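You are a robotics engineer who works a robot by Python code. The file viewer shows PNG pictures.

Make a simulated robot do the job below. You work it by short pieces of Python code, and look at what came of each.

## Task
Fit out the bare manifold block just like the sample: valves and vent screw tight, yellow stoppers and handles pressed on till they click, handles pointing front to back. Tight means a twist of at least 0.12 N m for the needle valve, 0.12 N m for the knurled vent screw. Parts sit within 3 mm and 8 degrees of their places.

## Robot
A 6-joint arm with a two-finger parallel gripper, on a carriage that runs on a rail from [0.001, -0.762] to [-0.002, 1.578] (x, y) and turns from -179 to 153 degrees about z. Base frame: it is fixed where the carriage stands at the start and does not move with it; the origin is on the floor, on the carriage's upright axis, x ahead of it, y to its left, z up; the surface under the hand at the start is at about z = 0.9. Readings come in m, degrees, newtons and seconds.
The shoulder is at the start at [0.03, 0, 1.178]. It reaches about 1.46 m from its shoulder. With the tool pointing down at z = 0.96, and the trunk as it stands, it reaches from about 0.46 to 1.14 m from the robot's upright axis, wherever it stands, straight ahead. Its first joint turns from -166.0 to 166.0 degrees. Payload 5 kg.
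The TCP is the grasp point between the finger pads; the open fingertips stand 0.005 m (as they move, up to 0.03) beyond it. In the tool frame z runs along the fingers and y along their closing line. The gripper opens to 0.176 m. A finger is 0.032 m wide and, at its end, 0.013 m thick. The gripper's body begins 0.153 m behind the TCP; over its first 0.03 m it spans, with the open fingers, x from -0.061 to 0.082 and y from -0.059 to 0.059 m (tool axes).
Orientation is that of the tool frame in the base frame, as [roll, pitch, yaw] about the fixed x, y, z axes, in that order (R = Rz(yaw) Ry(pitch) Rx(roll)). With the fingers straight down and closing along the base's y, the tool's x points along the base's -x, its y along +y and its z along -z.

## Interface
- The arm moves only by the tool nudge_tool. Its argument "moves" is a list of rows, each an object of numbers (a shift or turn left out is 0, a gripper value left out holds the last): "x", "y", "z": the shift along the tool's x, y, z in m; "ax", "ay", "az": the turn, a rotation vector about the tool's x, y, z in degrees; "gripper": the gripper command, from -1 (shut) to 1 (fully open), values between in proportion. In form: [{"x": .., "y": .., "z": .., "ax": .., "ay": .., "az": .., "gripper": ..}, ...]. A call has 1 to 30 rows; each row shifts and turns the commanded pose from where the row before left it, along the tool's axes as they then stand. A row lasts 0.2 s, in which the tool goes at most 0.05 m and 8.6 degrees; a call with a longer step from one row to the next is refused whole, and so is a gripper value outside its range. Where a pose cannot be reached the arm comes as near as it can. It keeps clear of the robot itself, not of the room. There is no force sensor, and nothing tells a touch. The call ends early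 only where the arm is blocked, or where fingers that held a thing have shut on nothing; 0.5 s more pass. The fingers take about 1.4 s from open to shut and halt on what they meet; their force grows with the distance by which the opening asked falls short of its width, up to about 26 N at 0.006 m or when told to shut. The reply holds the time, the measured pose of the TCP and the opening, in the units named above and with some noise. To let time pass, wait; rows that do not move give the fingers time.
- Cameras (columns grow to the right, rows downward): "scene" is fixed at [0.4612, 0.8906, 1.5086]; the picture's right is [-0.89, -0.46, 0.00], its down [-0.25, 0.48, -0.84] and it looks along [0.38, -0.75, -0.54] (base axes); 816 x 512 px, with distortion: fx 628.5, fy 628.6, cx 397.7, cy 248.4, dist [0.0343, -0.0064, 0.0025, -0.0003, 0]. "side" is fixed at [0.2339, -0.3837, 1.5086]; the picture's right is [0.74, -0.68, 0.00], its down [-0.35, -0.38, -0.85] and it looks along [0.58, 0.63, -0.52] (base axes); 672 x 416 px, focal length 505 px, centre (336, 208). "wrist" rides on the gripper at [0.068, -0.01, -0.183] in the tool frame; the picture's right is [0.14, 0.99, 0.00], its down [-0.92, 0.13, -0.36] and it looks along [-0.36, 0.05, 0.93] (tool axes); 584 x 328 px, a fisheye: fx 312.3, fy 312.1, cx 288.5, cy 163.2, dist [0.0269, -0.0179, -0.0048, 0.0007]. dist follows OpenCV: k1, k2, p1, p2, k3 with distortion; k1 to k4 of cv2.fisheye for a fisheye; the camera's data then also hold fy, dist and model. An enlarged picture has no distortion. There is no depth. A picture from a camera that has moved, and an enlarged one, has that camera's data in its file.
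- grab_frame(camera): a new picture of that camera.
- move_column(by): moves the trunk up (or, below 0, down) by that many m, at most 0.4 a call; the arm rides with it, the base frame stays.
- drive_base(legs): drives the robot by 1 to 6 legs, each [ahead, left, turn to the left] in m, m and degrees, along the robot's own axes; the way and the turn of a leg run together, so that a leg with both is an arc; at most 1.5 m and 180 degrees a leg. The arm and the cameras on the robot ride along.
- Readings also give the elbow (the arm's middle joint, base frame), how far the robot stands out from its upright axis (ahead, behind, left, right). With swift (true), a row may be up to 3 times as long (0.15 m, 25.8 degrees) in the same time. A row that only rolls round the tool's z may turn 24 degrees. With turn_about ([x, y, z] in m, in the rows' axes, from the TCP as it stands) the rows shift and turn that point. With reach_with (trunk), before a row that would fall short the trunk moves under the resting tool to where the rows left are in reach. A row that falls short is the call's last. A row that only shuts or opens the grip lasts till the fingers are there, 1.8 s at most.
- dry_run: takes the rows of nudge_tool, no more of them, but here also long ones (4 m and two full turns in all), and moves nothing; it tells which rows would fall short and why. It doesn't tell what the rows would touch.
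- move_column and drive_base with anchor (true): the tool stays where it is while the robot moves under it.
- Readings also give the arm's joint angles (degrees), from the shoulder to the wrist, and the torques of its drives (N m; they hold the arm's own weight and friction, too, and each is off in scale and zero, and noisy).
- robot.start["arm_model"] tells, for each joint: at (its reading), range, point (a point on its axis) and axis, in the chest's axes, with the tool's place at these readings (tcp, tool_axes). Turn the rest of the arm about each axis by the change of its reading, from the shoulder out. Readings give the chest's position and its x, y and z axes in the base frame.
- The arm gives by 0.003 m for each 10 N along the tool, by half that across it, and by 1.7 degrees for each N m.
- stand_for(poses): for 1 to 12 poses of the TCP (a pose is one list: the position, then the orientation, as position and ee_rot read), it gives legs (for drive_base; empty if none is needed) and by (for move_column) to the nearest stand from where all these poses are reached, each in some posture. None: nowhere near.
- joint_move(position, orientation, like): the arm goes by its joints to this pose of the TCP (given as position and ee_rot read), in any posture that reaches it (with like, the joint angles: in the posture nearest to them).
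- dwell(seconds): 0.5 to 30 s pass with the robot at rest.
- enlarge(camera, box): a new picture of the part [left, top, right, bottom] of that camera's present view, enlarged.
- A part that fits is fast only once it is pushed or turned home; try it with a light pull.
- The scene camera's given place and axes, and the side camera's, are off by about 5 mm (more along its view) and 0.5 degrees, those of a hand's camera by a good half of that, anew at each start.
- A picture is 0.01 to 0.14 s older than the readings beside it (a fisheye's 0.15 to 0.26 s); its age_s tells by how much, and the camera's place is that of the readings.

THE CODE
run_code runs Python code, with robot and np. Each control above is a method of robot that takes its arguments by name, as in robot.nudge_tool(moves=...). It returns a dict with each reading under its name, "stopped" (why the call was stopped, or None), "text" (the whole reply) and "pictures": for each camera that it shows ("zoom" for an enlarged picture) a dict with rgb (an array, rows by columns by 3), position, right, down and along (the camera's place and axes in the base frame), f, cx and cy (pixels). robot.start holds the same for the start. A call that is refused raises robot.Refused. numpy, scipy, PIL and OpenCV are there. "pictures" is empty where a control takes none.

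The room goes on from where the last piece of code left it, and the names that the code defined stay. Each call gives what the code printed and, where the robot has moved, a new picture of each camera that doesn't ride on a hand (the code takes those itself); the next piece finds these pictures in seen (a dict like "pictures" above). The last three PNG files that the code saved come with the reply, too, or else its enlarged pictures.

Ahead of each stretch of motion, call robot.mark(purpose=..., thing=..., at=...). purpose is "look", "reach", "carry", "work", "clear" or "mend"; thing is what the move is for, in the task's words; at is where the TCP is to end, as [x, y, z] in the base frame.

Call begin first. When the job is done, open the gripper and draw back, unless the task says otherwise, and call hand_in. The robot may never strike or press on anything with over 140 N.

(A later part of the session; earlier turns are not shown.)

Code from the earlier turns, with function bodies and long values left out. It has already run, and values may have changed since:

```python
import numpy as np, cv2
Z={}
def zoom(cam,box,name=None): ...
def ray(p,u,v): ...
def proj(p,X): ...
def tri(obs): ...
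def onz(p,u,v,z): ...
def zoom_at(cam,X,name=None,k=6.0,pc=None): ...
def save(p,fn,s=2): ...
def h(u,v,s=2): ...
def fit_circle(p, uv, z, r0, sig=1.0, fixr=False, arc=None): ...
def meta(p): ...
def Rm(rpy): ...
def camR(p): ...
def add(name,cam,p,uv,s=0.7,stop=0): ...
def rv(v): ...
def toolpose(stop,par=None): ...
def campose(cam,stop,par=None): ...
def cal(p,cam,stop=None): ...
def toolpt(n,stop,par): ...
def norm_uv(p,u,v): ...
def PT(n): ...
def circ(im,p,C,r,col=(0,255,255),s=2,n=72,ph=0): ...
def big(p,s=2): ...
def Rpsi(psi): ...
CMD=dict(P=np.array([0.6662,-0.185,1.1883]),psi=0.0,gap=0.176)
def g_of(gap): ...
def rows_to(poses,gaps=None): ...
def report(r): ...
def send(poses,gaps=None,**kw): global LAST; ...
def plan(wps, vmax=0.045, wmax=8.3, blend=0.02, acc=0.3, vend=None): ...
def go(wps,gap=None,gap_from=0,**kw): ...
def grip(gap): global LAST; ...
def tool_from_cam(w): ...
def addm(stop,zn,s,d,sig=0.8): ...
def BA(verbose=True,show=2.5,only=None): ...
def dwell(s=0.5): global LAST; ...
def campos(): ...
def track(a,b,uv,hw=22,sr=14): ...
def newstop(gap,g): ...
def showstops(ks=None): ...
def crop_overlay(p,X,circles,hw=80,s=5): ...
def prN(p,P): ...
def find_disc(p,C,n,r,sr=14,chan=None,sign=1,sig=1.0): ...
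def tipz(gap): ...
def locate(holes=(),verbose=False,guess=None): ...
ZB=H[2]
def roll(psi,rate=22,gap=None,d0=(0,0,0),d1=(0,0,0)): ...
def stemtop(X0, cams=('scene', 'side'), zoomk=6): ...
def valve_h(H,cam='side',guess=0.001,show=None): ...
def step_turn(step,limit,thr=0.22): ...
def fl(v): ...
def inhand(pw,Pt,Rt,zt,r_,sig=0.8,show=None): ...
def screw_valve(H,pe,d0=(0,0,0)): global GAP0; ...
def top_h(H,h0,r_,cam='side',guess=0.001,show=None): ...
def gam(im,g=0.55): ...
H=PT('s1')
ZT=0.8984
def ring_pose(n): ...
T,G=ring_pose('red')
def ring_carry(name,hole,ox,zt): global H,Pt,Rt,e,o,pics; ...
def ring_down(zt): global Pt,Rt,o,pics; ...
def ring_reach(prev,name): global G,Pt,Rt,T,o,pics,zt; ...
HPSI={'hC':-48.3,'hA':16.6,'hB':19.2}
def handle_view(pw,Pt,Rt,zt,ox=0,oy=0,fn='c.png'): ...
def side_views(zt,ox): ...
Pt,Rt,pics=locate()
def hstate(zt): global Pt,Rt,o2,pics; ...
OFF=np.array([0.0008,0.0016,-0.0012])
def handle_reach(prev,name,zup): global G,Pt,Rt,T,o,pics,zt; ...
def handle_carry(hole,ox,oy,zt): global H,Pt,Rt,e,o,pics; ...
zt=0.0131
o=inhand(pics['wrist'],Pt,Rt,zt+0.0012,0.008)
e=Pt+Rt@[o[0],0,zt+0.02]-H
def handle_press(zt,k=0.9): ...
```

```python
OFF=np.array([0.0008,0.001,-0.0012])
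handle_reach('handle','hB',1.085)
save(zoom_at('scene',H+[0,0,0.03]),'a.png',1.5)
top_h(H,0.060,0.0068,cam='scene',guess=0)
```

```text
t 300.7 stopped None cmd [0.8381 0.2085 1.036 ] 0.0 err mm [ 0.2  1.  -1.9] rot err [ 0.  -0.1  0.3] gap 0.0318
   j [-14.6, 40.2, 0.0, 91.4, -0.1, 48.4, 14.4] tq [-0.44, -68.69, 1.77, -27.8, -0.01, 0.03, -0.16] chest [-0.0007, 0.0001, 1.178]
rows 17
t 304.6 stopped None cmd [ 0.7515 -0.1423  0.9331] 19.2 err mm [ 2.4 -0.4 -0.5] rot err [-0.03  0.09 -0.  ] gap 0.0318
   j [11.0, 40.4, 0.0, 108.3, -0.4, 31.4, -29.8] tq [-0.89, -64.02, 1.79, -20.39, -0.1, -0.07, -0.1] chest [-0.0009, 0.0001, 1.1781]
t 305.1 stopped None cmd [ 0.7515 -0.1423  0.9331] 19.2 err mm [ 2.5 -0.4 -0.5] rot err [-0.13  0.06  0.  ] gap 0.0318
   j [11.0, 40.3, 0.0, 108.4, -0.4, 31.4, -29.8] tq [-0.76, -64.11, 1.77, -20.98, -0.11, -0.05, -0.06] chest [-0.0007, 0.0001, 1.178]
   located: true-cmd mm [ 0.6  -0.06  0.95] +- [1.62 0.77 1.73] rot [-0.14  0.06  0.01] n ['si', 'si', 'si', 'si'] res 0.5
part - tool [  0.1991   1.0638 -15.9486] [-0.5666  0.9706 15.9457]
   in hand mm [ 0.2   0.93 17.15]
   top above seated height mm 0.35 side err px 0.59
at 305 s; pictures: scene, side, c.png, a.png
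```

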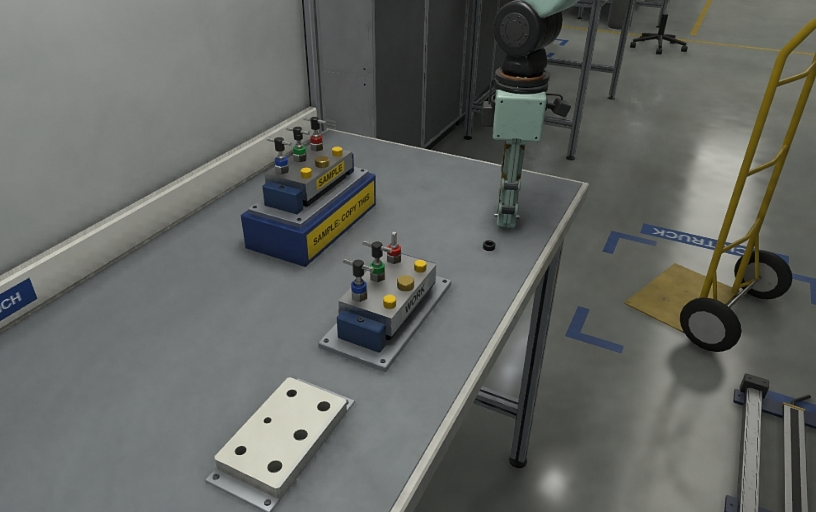

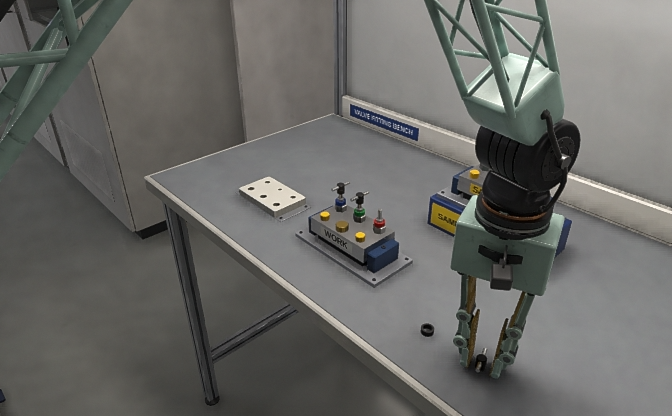

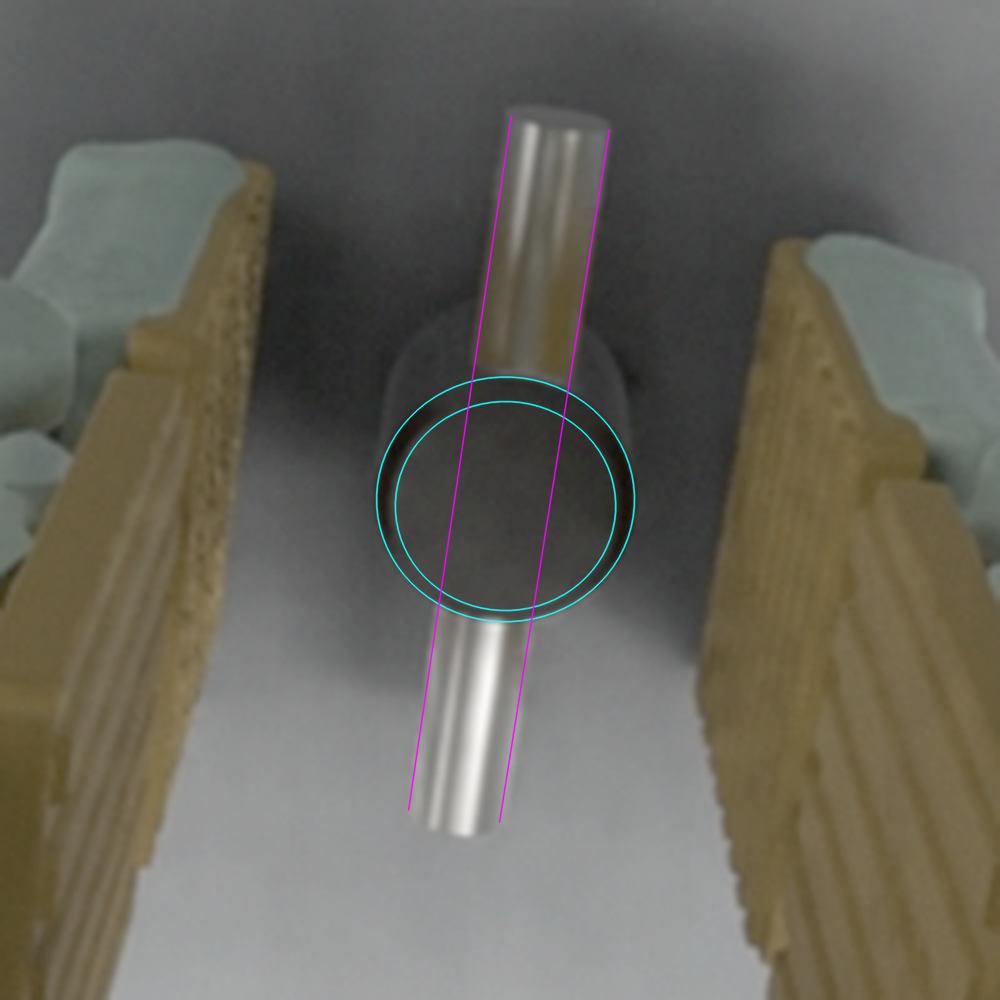

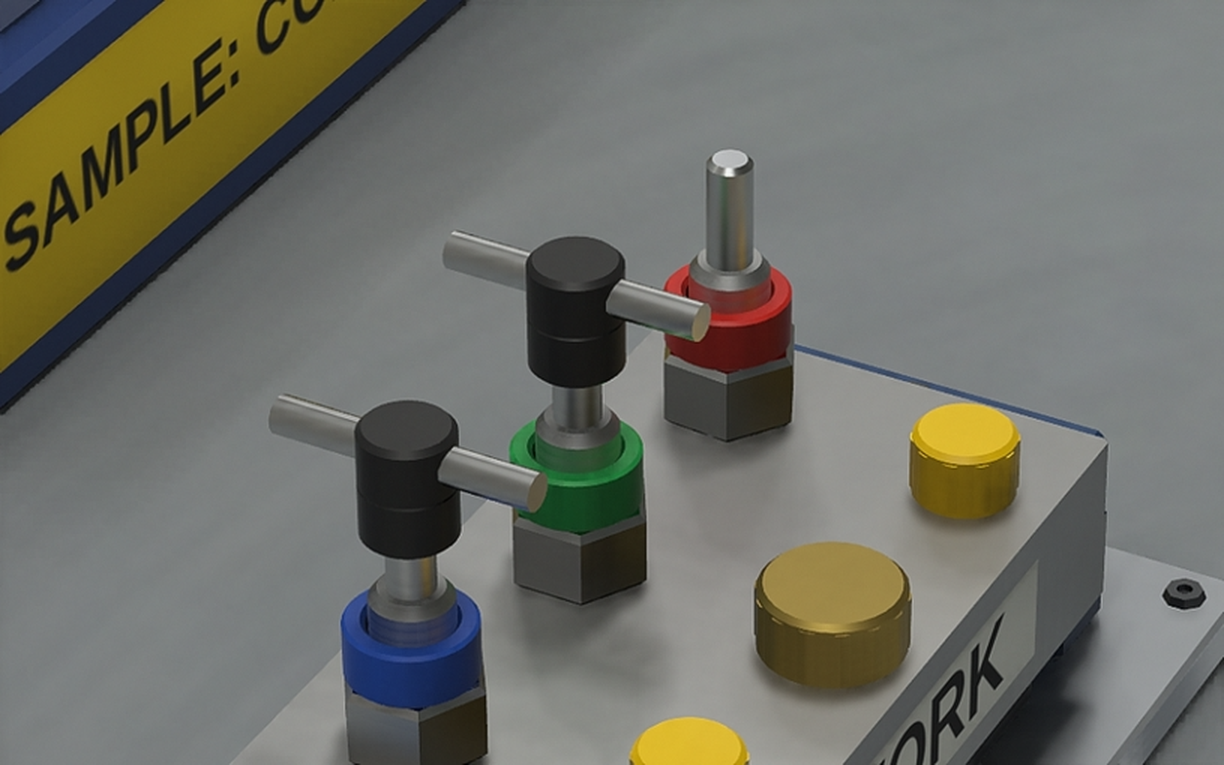

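```python
zt=0.0145
handle_carry('v3',0.0006,0.0009,zt)
```

```text
t 305.8 stopped None cmd [ 0.7515 -0.1423  0.9331] 19.2 err mm [ 2.5 -0.4 -0.5] rot err [-0.13  0.06  0.  ] gap 0.0158
   j [11.0, 40.3, 0.0, 108.4, -0.4, 31.4, -29.8] tq [-1.02, -63.84, 1.64, -20.45, -0.19, -0.02, -0.16] chest [-0.0007, 0.0001, 1.178]
rows 15
t 309.3 stopped None cmd [0.8394 0.1541 1.049 ] 0.0 err mm [ 1.   1.7 -1.9] rot err [ 0.  -0.2  0.1] gap 0.0158
   j [-10.9, 38.6, 0.0, 92.7, -0.1, 48.4, 10.8] tq [-0.83, -68.05, 1.58, -28.25, -0.08, -0.02, -0.13] chest [-0.0006, 0.0001, 1.178]
t 309.8 stopped None cmd [0.8394 0.1541 1.049 ] 0.0 err mm [ 1.2  1.5 -1.4] rot err [ 0.  -0.2  0.2] gap 0.0158
   j [-10.9, 38.7, 0.0, 92.6, -0.1, 48.5, 10.8] tq [-0.89, -67.59, 1.61, -27.15, -0.1, -0.04, -0.14] chest [-0.0007, 0.0001, 1.178]
   located: true-cmd mm [ 0.95  1.53 -1.27] +- [0.12 0.14 0.1 ] rot [-0.01 -0.24  0.21] n ['sc', 'sc', 'sc', 'sc', 'si', 'si', 'si', 'si'] res 1.2
   in hand mm [ 0.77 -0.05 15.7 ]
hub bottom - hole [ 0.126   0.5241 52.7279]
at 310 s; pictures: scene, side, b.png, a.png
```

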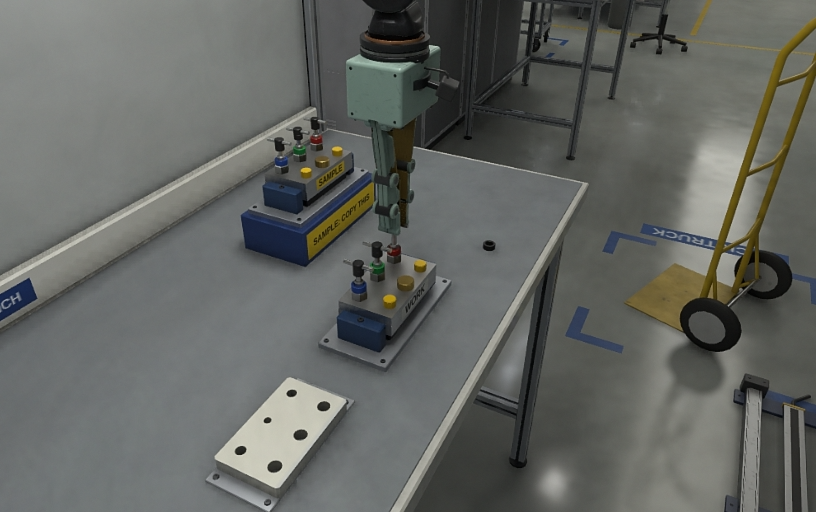

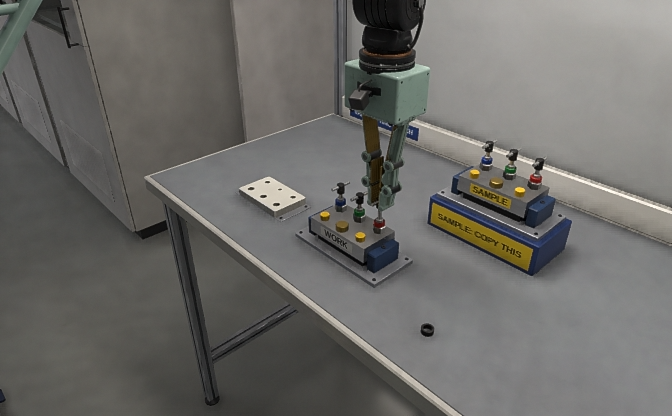

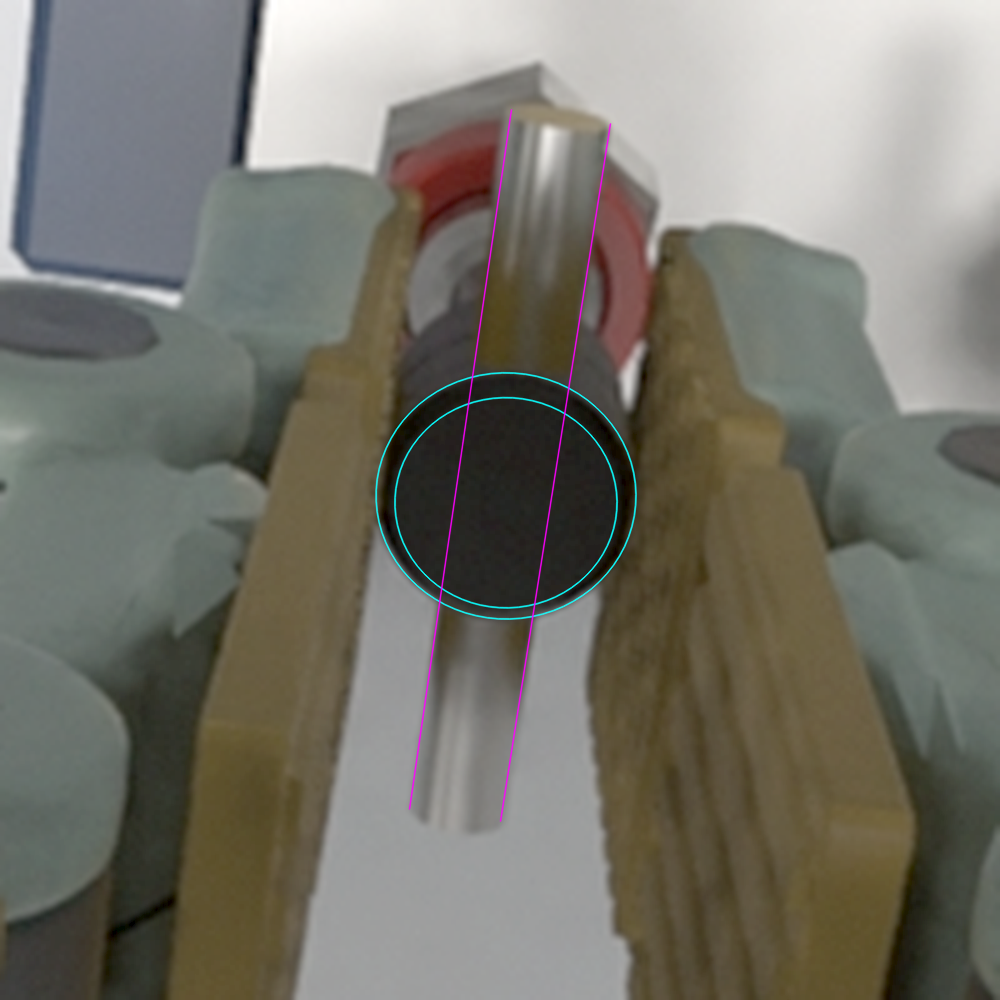

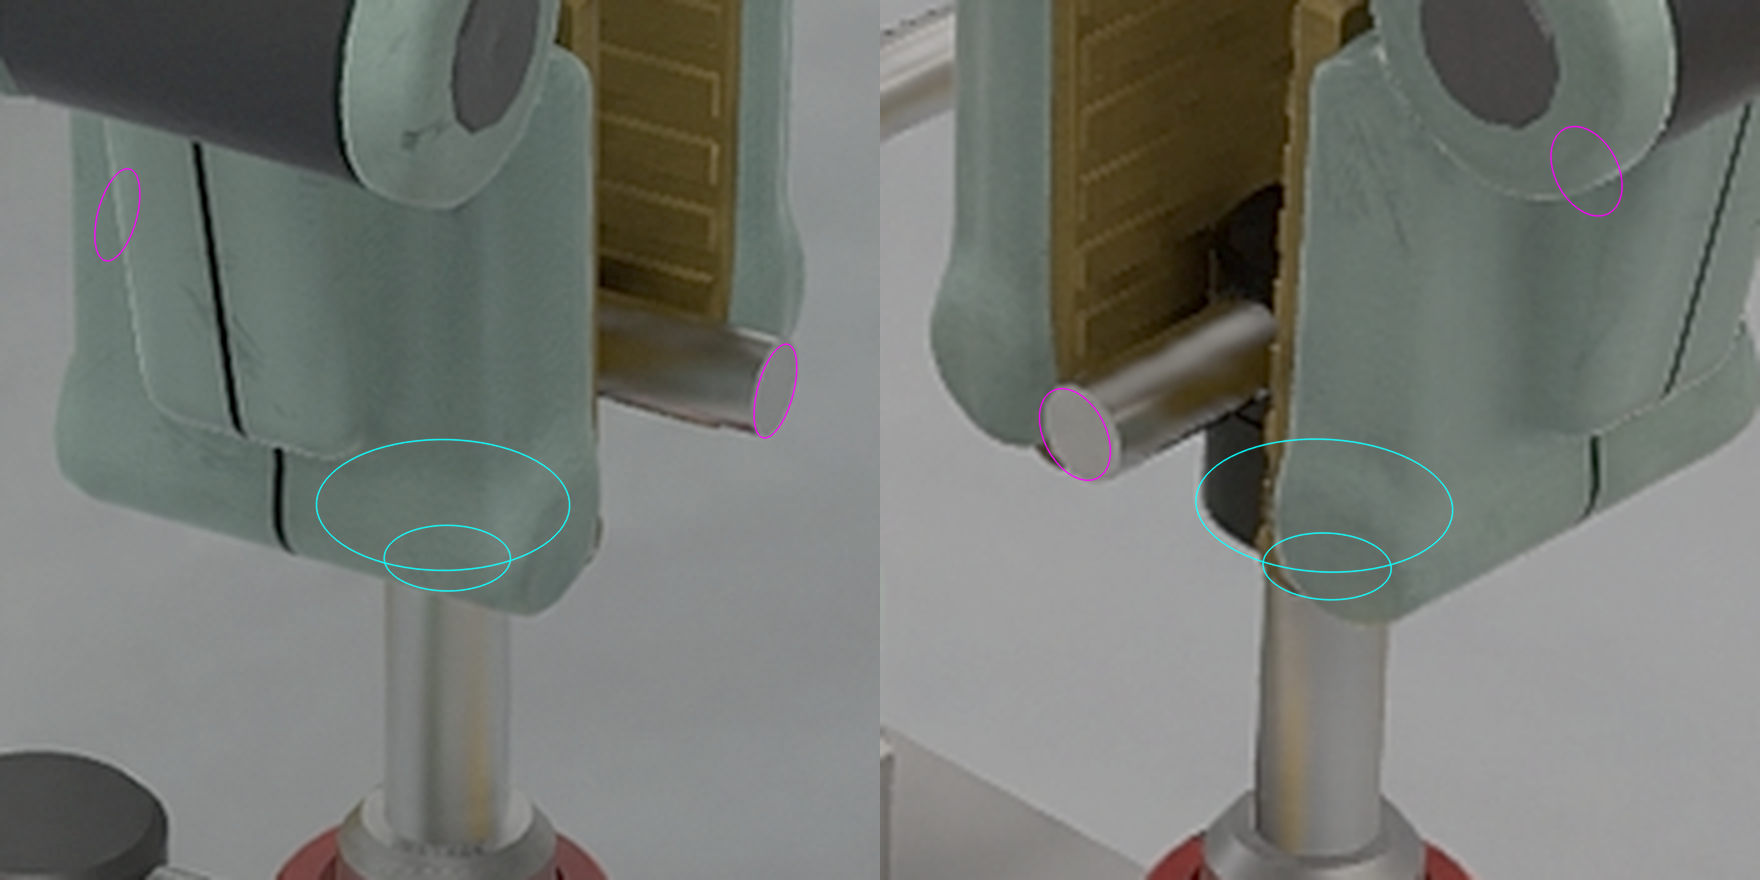

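```python
handle_press(zt,k=0.6)
```

```text
rows 5
t 311.1 stopped None cmd [0.8393 0.1538 1.0383] 0.0 err mm [ 1.   1.6 -1.6] rot err [ 0.  -0.1  0.2] gap 0.0158
   j [-10.9, 39.3, 0.0, 93.0, -0.1, 47.6, 10.7] tq [-0.68, -69.54, 2.36, -26.53, 0.02, -0.07, -0.13] chest [-0.0006, 0.0001, 1.178]
   located: true-cmd mm [ 0.66  1.58 -1.72] +- [0.12 0.14 0.1 ] rot [-0.02 -0.15  0.2 ] n ['sc', 'sc', 'sc', 'sc', 'si', 'si', 'si', 'si'] res 1.2
   in hand mm [ 0.78 -0.06 15.7 ]
   hub bottom - hole [-0.3018  0.2527 41.5542]
rows 3
t 311.8 stopped None cmd [0.8393 0.1538 1.0305] 0.0 err mm [0.7 1.4 4.4] rot err [ 0.1 -0.1  0.2] gap 0.0158
   j [-10.8, 39.5, 0.0, 92.9, 0.1, 47.6, 10.6] tq [-0.02, -58.85, 2.28, -22.05, -0.65, -1.4, -0.08] chest [-0.0003, 0.0006, 1.179]
t 312.3 stopped None cmd [0.8393 0.1538 1.0305] 0.0 err mm [0.6 1.4 4.3] rot err [ 0.  -0.2  0.2] gap 0.0158
   j [-10.8, 39.5, 0.0, 92.9, 0.0, 47.6, 10.6] tq [0.19, -57.74, 1.9, -22.8, -0.53, -1.35, -0.1] chest [-0.0003, 0.0007, 1.179]
   located: true-cmd mm [0.97 1.49 4.34] +- [0.12 0.14 0.1 ] rot [ 0.01 -0.21  0.2 ] n ['sc', 'sc', 'sc', 'sc', 'si', 'si', 'si', 'si'] res 0.8
   in hand mm [ 0.69 -0.02 15.7 ]
   hub bottom - hole [ 0.0436  0.1829 39.8085]
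rows 3
t 313.1 stopped None cmd [0.8393 0.1538 1.0378] 0.0 err mm [ 0.6  1.4 -2.9] rot err [ 0.1 -0.2  0.2] gap 0.0158
   j [-10.8, 39.3, 0.0, 93.1, 0.1, 47.5, 10.5] tq [0.88, -69.95, 1.89, -28.49, -0.9, -0.23, -0.02] chest [-0.0004, 0.0001, 1.1786]
t 313.6 stopped None cmd [0.8393 0.1538 1.0378] 0.0 err mm [ 0.6  1.3 -2.9] rot err [ 0.1 -0.2  0.2] gap 0.0158
   j [-10.8, 39.3, 0.0, 93.1, 0.1, 47.5, 10.5] tq [1.43, -69.75, 1.73, -27.91, -0.74, -0.15, -0.17] chest [-0.0004, 0.0, 1.1787]
   located: true-cmd mm [ 0.89  1.44 -2.89] +- [0.12 0.14 0.11] rot [ 0.11 -0.21  0.2 ] n ['sc', 'sc', 'sc', 'sc', 'si', 'si', 'si', 'si'] res 1.2
   in hand mm [ 0.67 -0.   15.7 ]
   hub bottom - hole [-0.0274  0.1904 39.882 ]
at 314 s; pictures: scene, side, a.png
```

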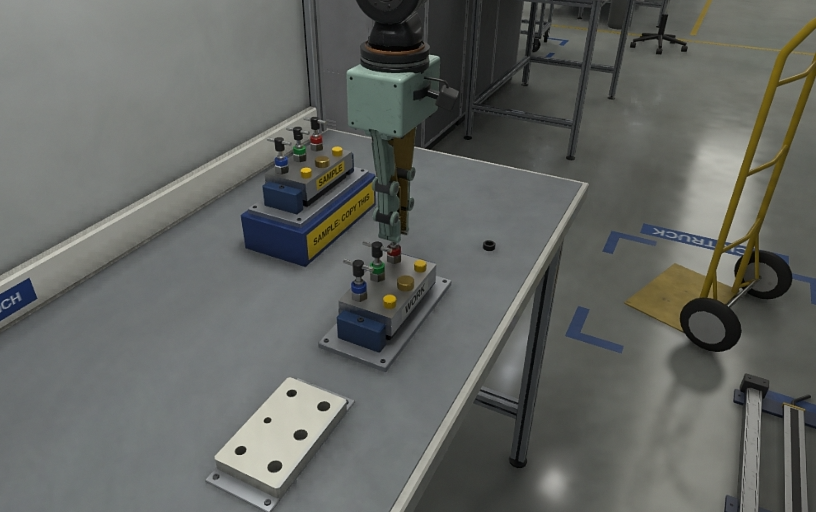

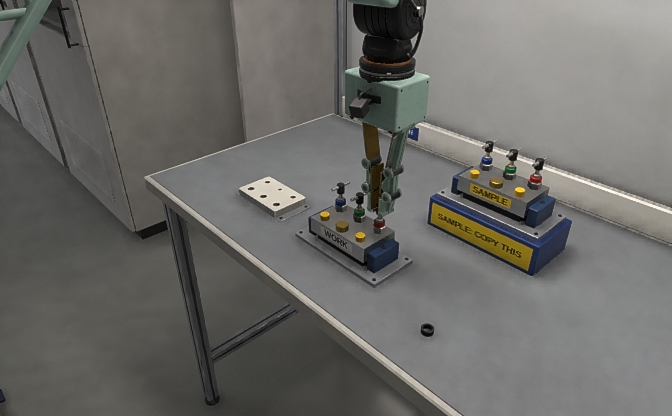

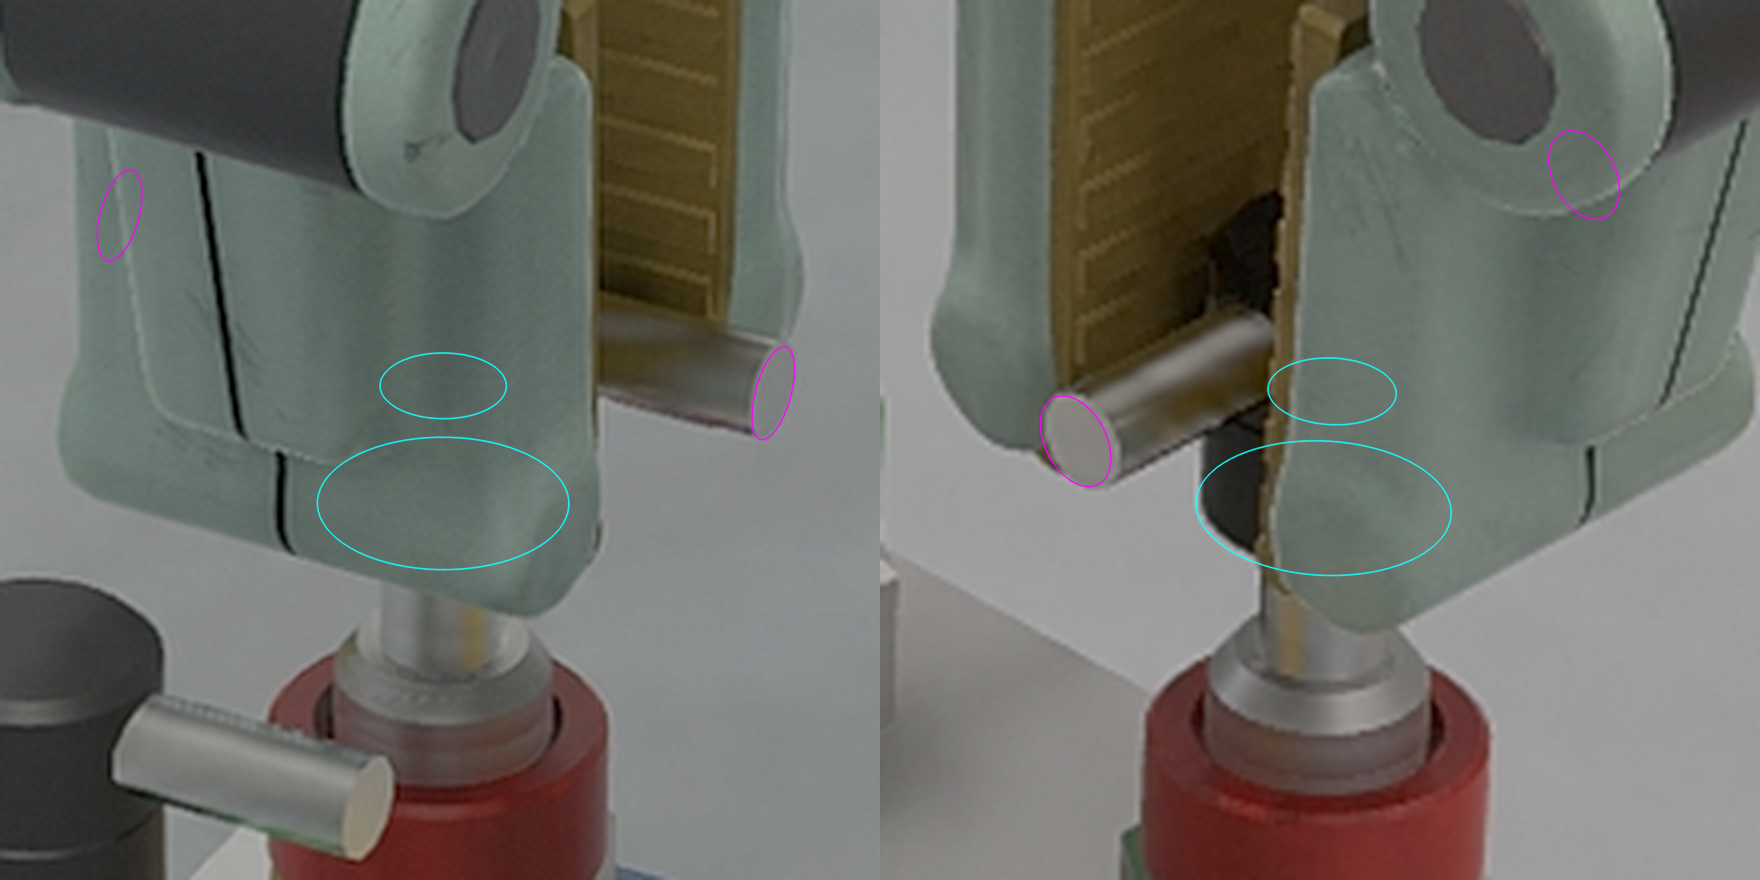

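```python
c=CMD['P'].copy()
send([np.r_[c+[0,0,0.0012],0]])
b=hstate(zt);assert b[2]<0.0403
c=CMD['P'].copy();E=[0.76,0.11,1.19]
robot.mark(purpose='clear',thing='handle',at=E)
grip(0.034)
go([[c[0],c[1],1.07,0,0.025],[c[0],c[1],1.11,0],[*E,0]],blend=0.025,gap=0.176,gap_from=4);dwell(1.0)
C=PT('v2')+[-0.02,0,0.025]
for cam,fn in(('scene','a.png'),('side','b.png')):
    Z['fin'+cam]=cal(zoom_at(cam,C,k=5),cam);save(Z['fin'+cam],fn,2)
for n in('v1','v2','v3'):
    for cam in('scene','side'): print(n,cam,end='');top_h(PT(n),0.060,0.0068,cam=cam,guess=0)
for n,r_ in(('s1',.008),('s2',.008),('vent',.0115)):
    for cam in('scene','side'): print(n,cam,end='');top_h(PT(n),0.012,r_,cam=cam,guess=0)
```

```text
t 313.9 stopped None cmd [0.8393 0.1538 1.039 ] 0.0 err mm [ 0.6  1.3 -4.1] rot err [ 0.1 -0.2  0.2] gap 0.0158
   j [-10.8, 39.3, 0.0, 93.1, 0.1, 47.5, 10.5] tq [0.67, -72.52, 1.51, -29.21, -0.83, -0.02, -0.12] chest [-0.0002, 0.0001, 1.1787]
   located: true-cmd mm [ 0.9   1.44 -4.13] +- [0.12 0.14 0.1 ] rot [ 0.09 -0.22  0.21] n ['sc', 'sc', 'sc', 'sc', 'si', 'si', 'si', 'si'] res 1.1
   in hand mm [ 0.68 -0.01 15.7 ]
   hub bottom - hole [-0.0159  0.1723 39.8371]
t 314.7 stopped None cmd [0.8393 0.1538 1.039 ] 0.0 err mm [ 1.3  0.9 -1.2] rot err [ 0.1 -0.2  0.1] gap 0.0339
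   j [-10.8, 39.2, 0.0, 92.9, 0.1, 47.7, 10.5] tq [-0.69, -68.04, 2.16, -27.12, -0.13, 0.03, -0.12] chest [-0.0005, -0.0001, 1.1788]
rows 8
t 316.8 stopped None cmd [0.76 0.11 1.19] 0.0 err mm [-0.2  1.  -1.2] rot err [ 0.1 -0.2  0.2] gap 0.1689
   j [-8.6, 25.6, 0.0, 98.0, 0.2, 56.2, 8.2] tq [-1.09, -54.84, 1.88, -29.33, -0.18, -0.15, -0.05] chest [-0.0005, -0.0002, 1.1787]
t 317.8 stopped None cmd [0.76 0.11 1.19] 0.0 err mm [ 0.3  1.  -1.3] rot err [ 0.2 -0.1  0.2] gap 0.1759
   j [-8.5, 25.6, 0.0, 98.0, 0.3, 56.3, 8.1] tq [-0.89, -55.52, 1.6, -29.0, -0.08, -0.05, -0.1] chest [-0.0004, -0.0001, 1.1787]
v1 scene   top above seated height mm 0.3 side err px 0.27
v1 side   top above seated height mm 0.3 side err px 0.1
v2 scene   top above seated height mm 0.35 side err px 0.56
v2 side   top above seated height mm 0.25 side err px 0.02
v3 scene   top above seated height mm 0.25 side err px 0.15
v3 side   top above seated height mm 0.3 side err px 0.03
s1 scene   top above seated height mm 0.1 side err px 0.06
s1 side   top above seated height mm 0.0 side err px 0.14
s2 scene   top above seated height mm 0.05 side err px 0.32
s2 side   top above seated height mm -0.05 side err px 0.21
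vent scene   top above seated height mm 0.1 side err px 0.14
vent side   top above seated height mm -0.1 side err px 0.3
at 318 s; pictures: scene, side, a.png, b.png
```

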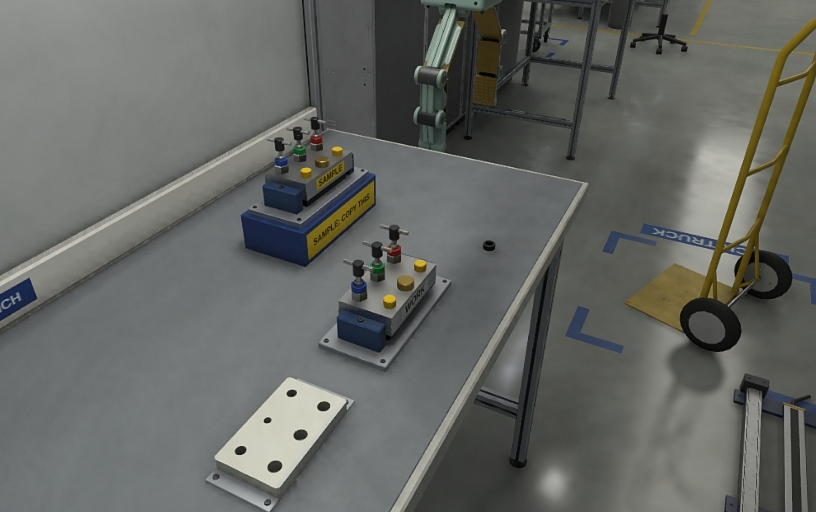

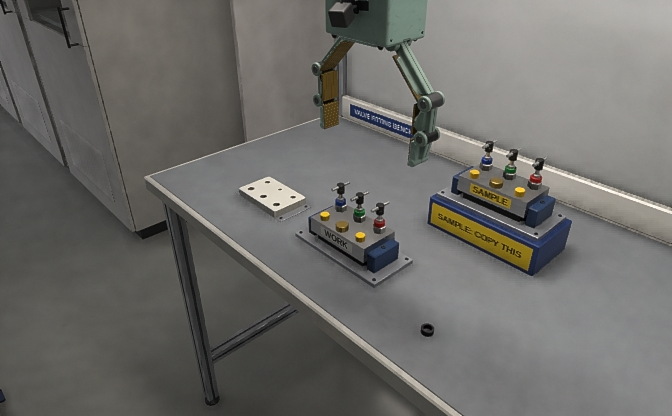

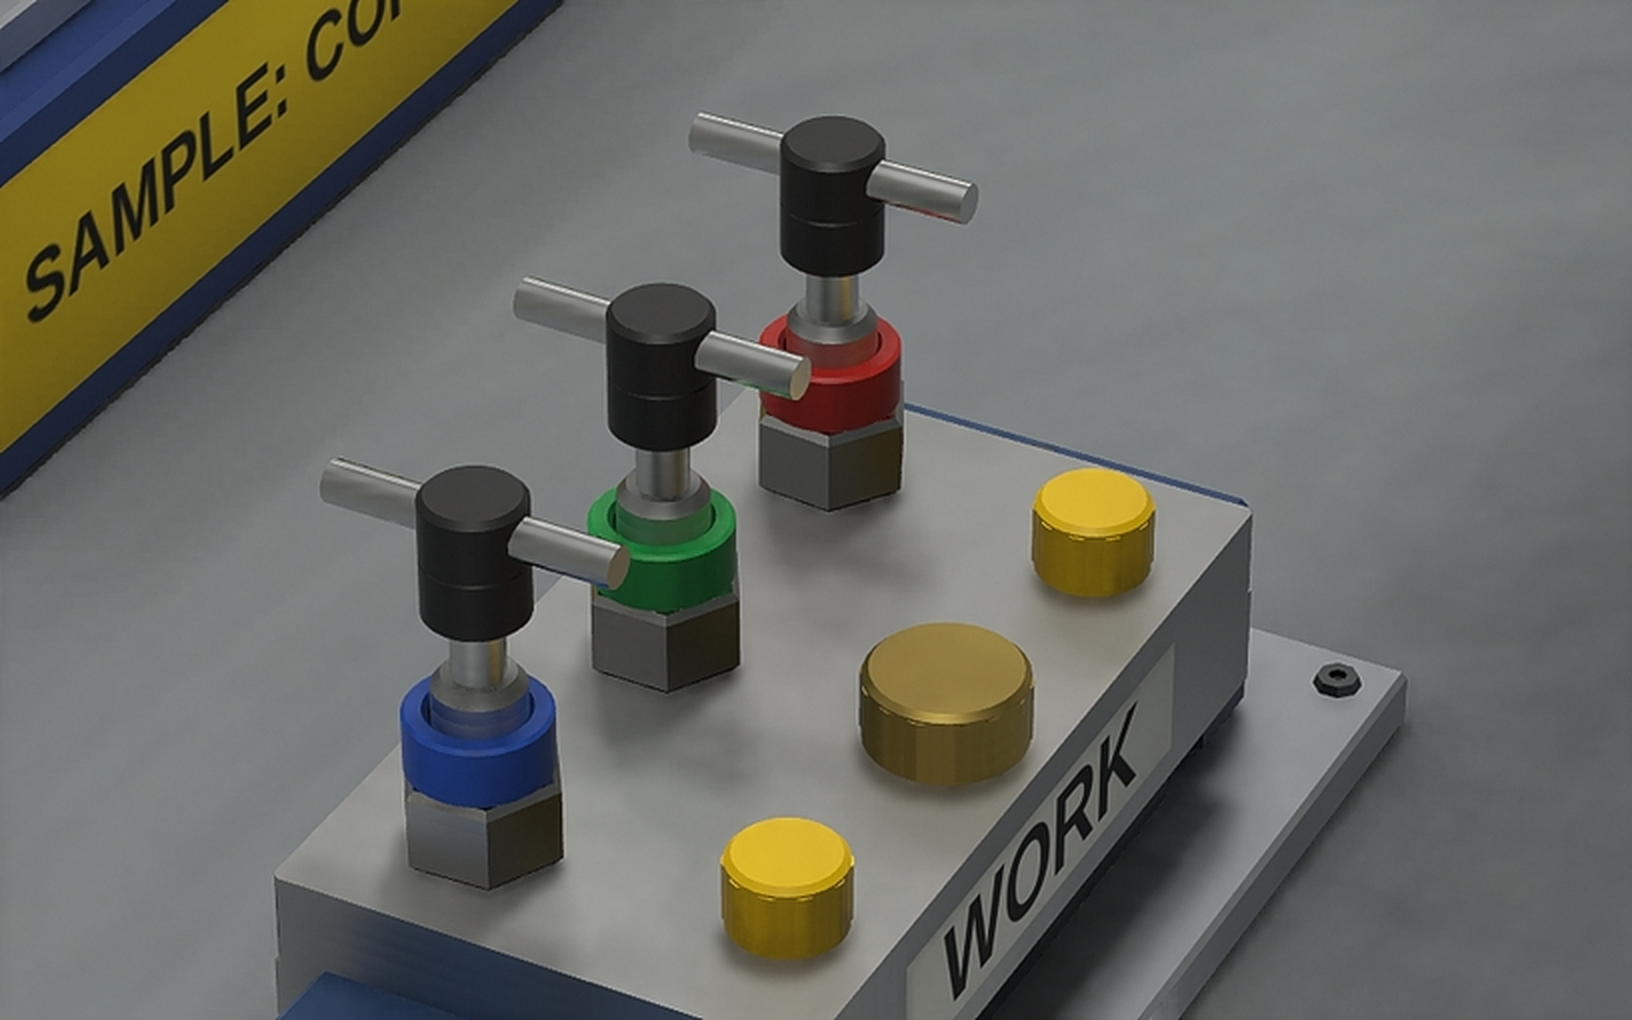

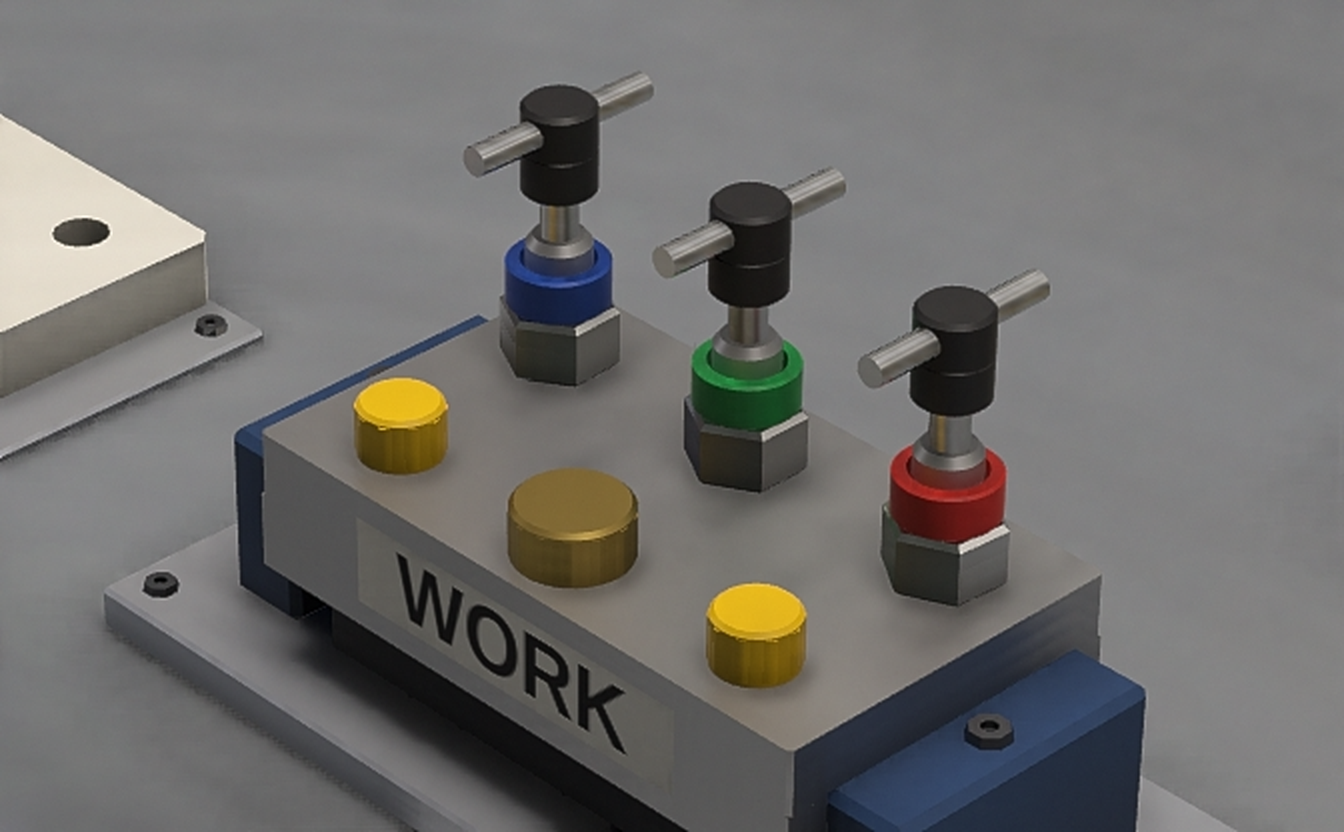

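```python
b=Z['finside'];a=Z['finscene']
for n,e1,e2,f1,f2 in(('blue',(474,160),(645,86),(618,567),(331,478)),('green',(664,263),(837,182),(800,378),(523,298)),('red',(870,372),(1040,284),(969,203),(698,132))):
    A=tri([(b,*h(*e1)),(a,*h(*f1))])[0];B=tri([(b,*h(*e2)),(a,*h(*f2))])[0];d=B-A
    print(n,'bar direction deg',round(np.degrees(np.arctan2(d[1],d[0])),1),'tilt',round(np.degrees(np.arctan2(d[2],np.hypot(*d[:2]))),1))
a=cal(Z['sc_samp'],'scene');b=cal(Z['sd_samp'],'side')
A=tri([(b,*h(640,254)),(a,*h(861,335))])[0];B=tri([(b,*h(795,172)),(a,*h(596,279))])[0];d=B-A;print('sample bar',np.degrees(np.arctan2(d[1],d[0])))
print('sample handle height',tri([(a,*h(725,278)),(b,*h(722,188))])[0][2]-tri([(a,*h(822,946)),(b,*h(59,487))])[0][2])
p=zoom('side',[370,260,565,380]);print('black ring shift px',track(Z['sd_loose'],p,(198,240),hw=30))
q=zoom('scene',[255,105,355,190]);print('sample shift px',track(Z['sc_samp'],q,h(725,340),hw=40))
save(zoom('wrist',[230,130,430,300]),'a.png',1.5)
```

```text
blue bar direction deg -0.8 tilt -0.3
green bar direction deg -0.8 tilt -0.2
red bar direction deg 0.2 tilt -0.2
sample bar -0.2102984996725776
sample handle height 0.06009763358141118
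black ring shift px [-0.0456 -0.0608]
sample shift px [-0.0012 -0.0009]
at 318 s; pictures: a.png
```

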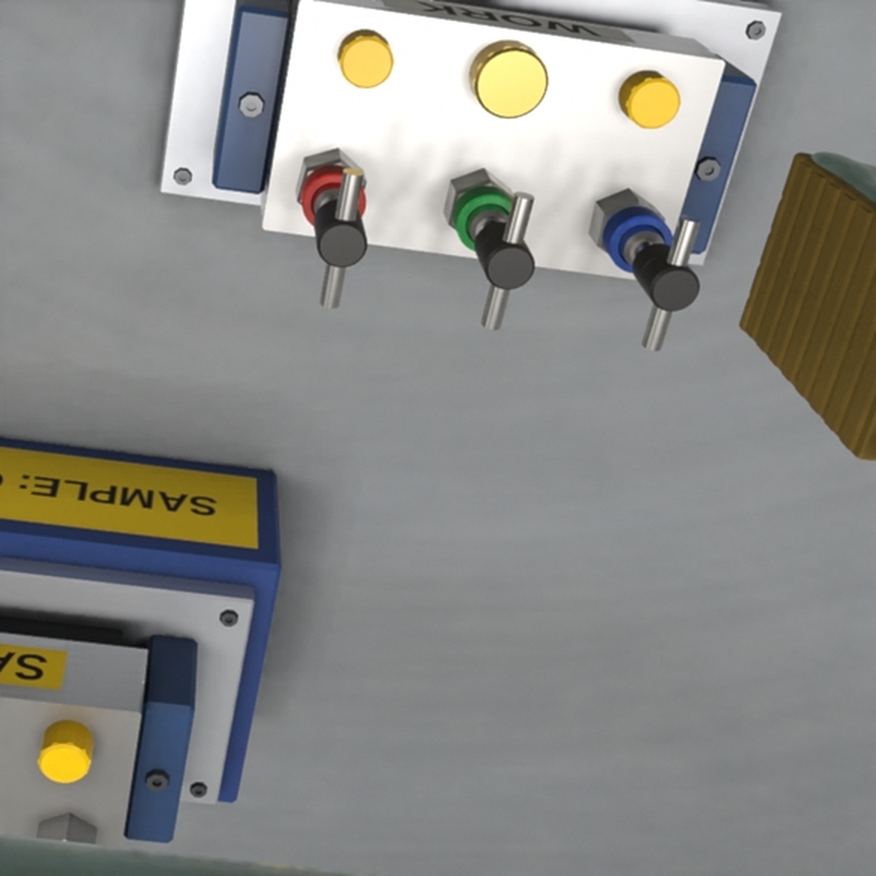

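Request:
hand_in()

```text
Handed in.
```

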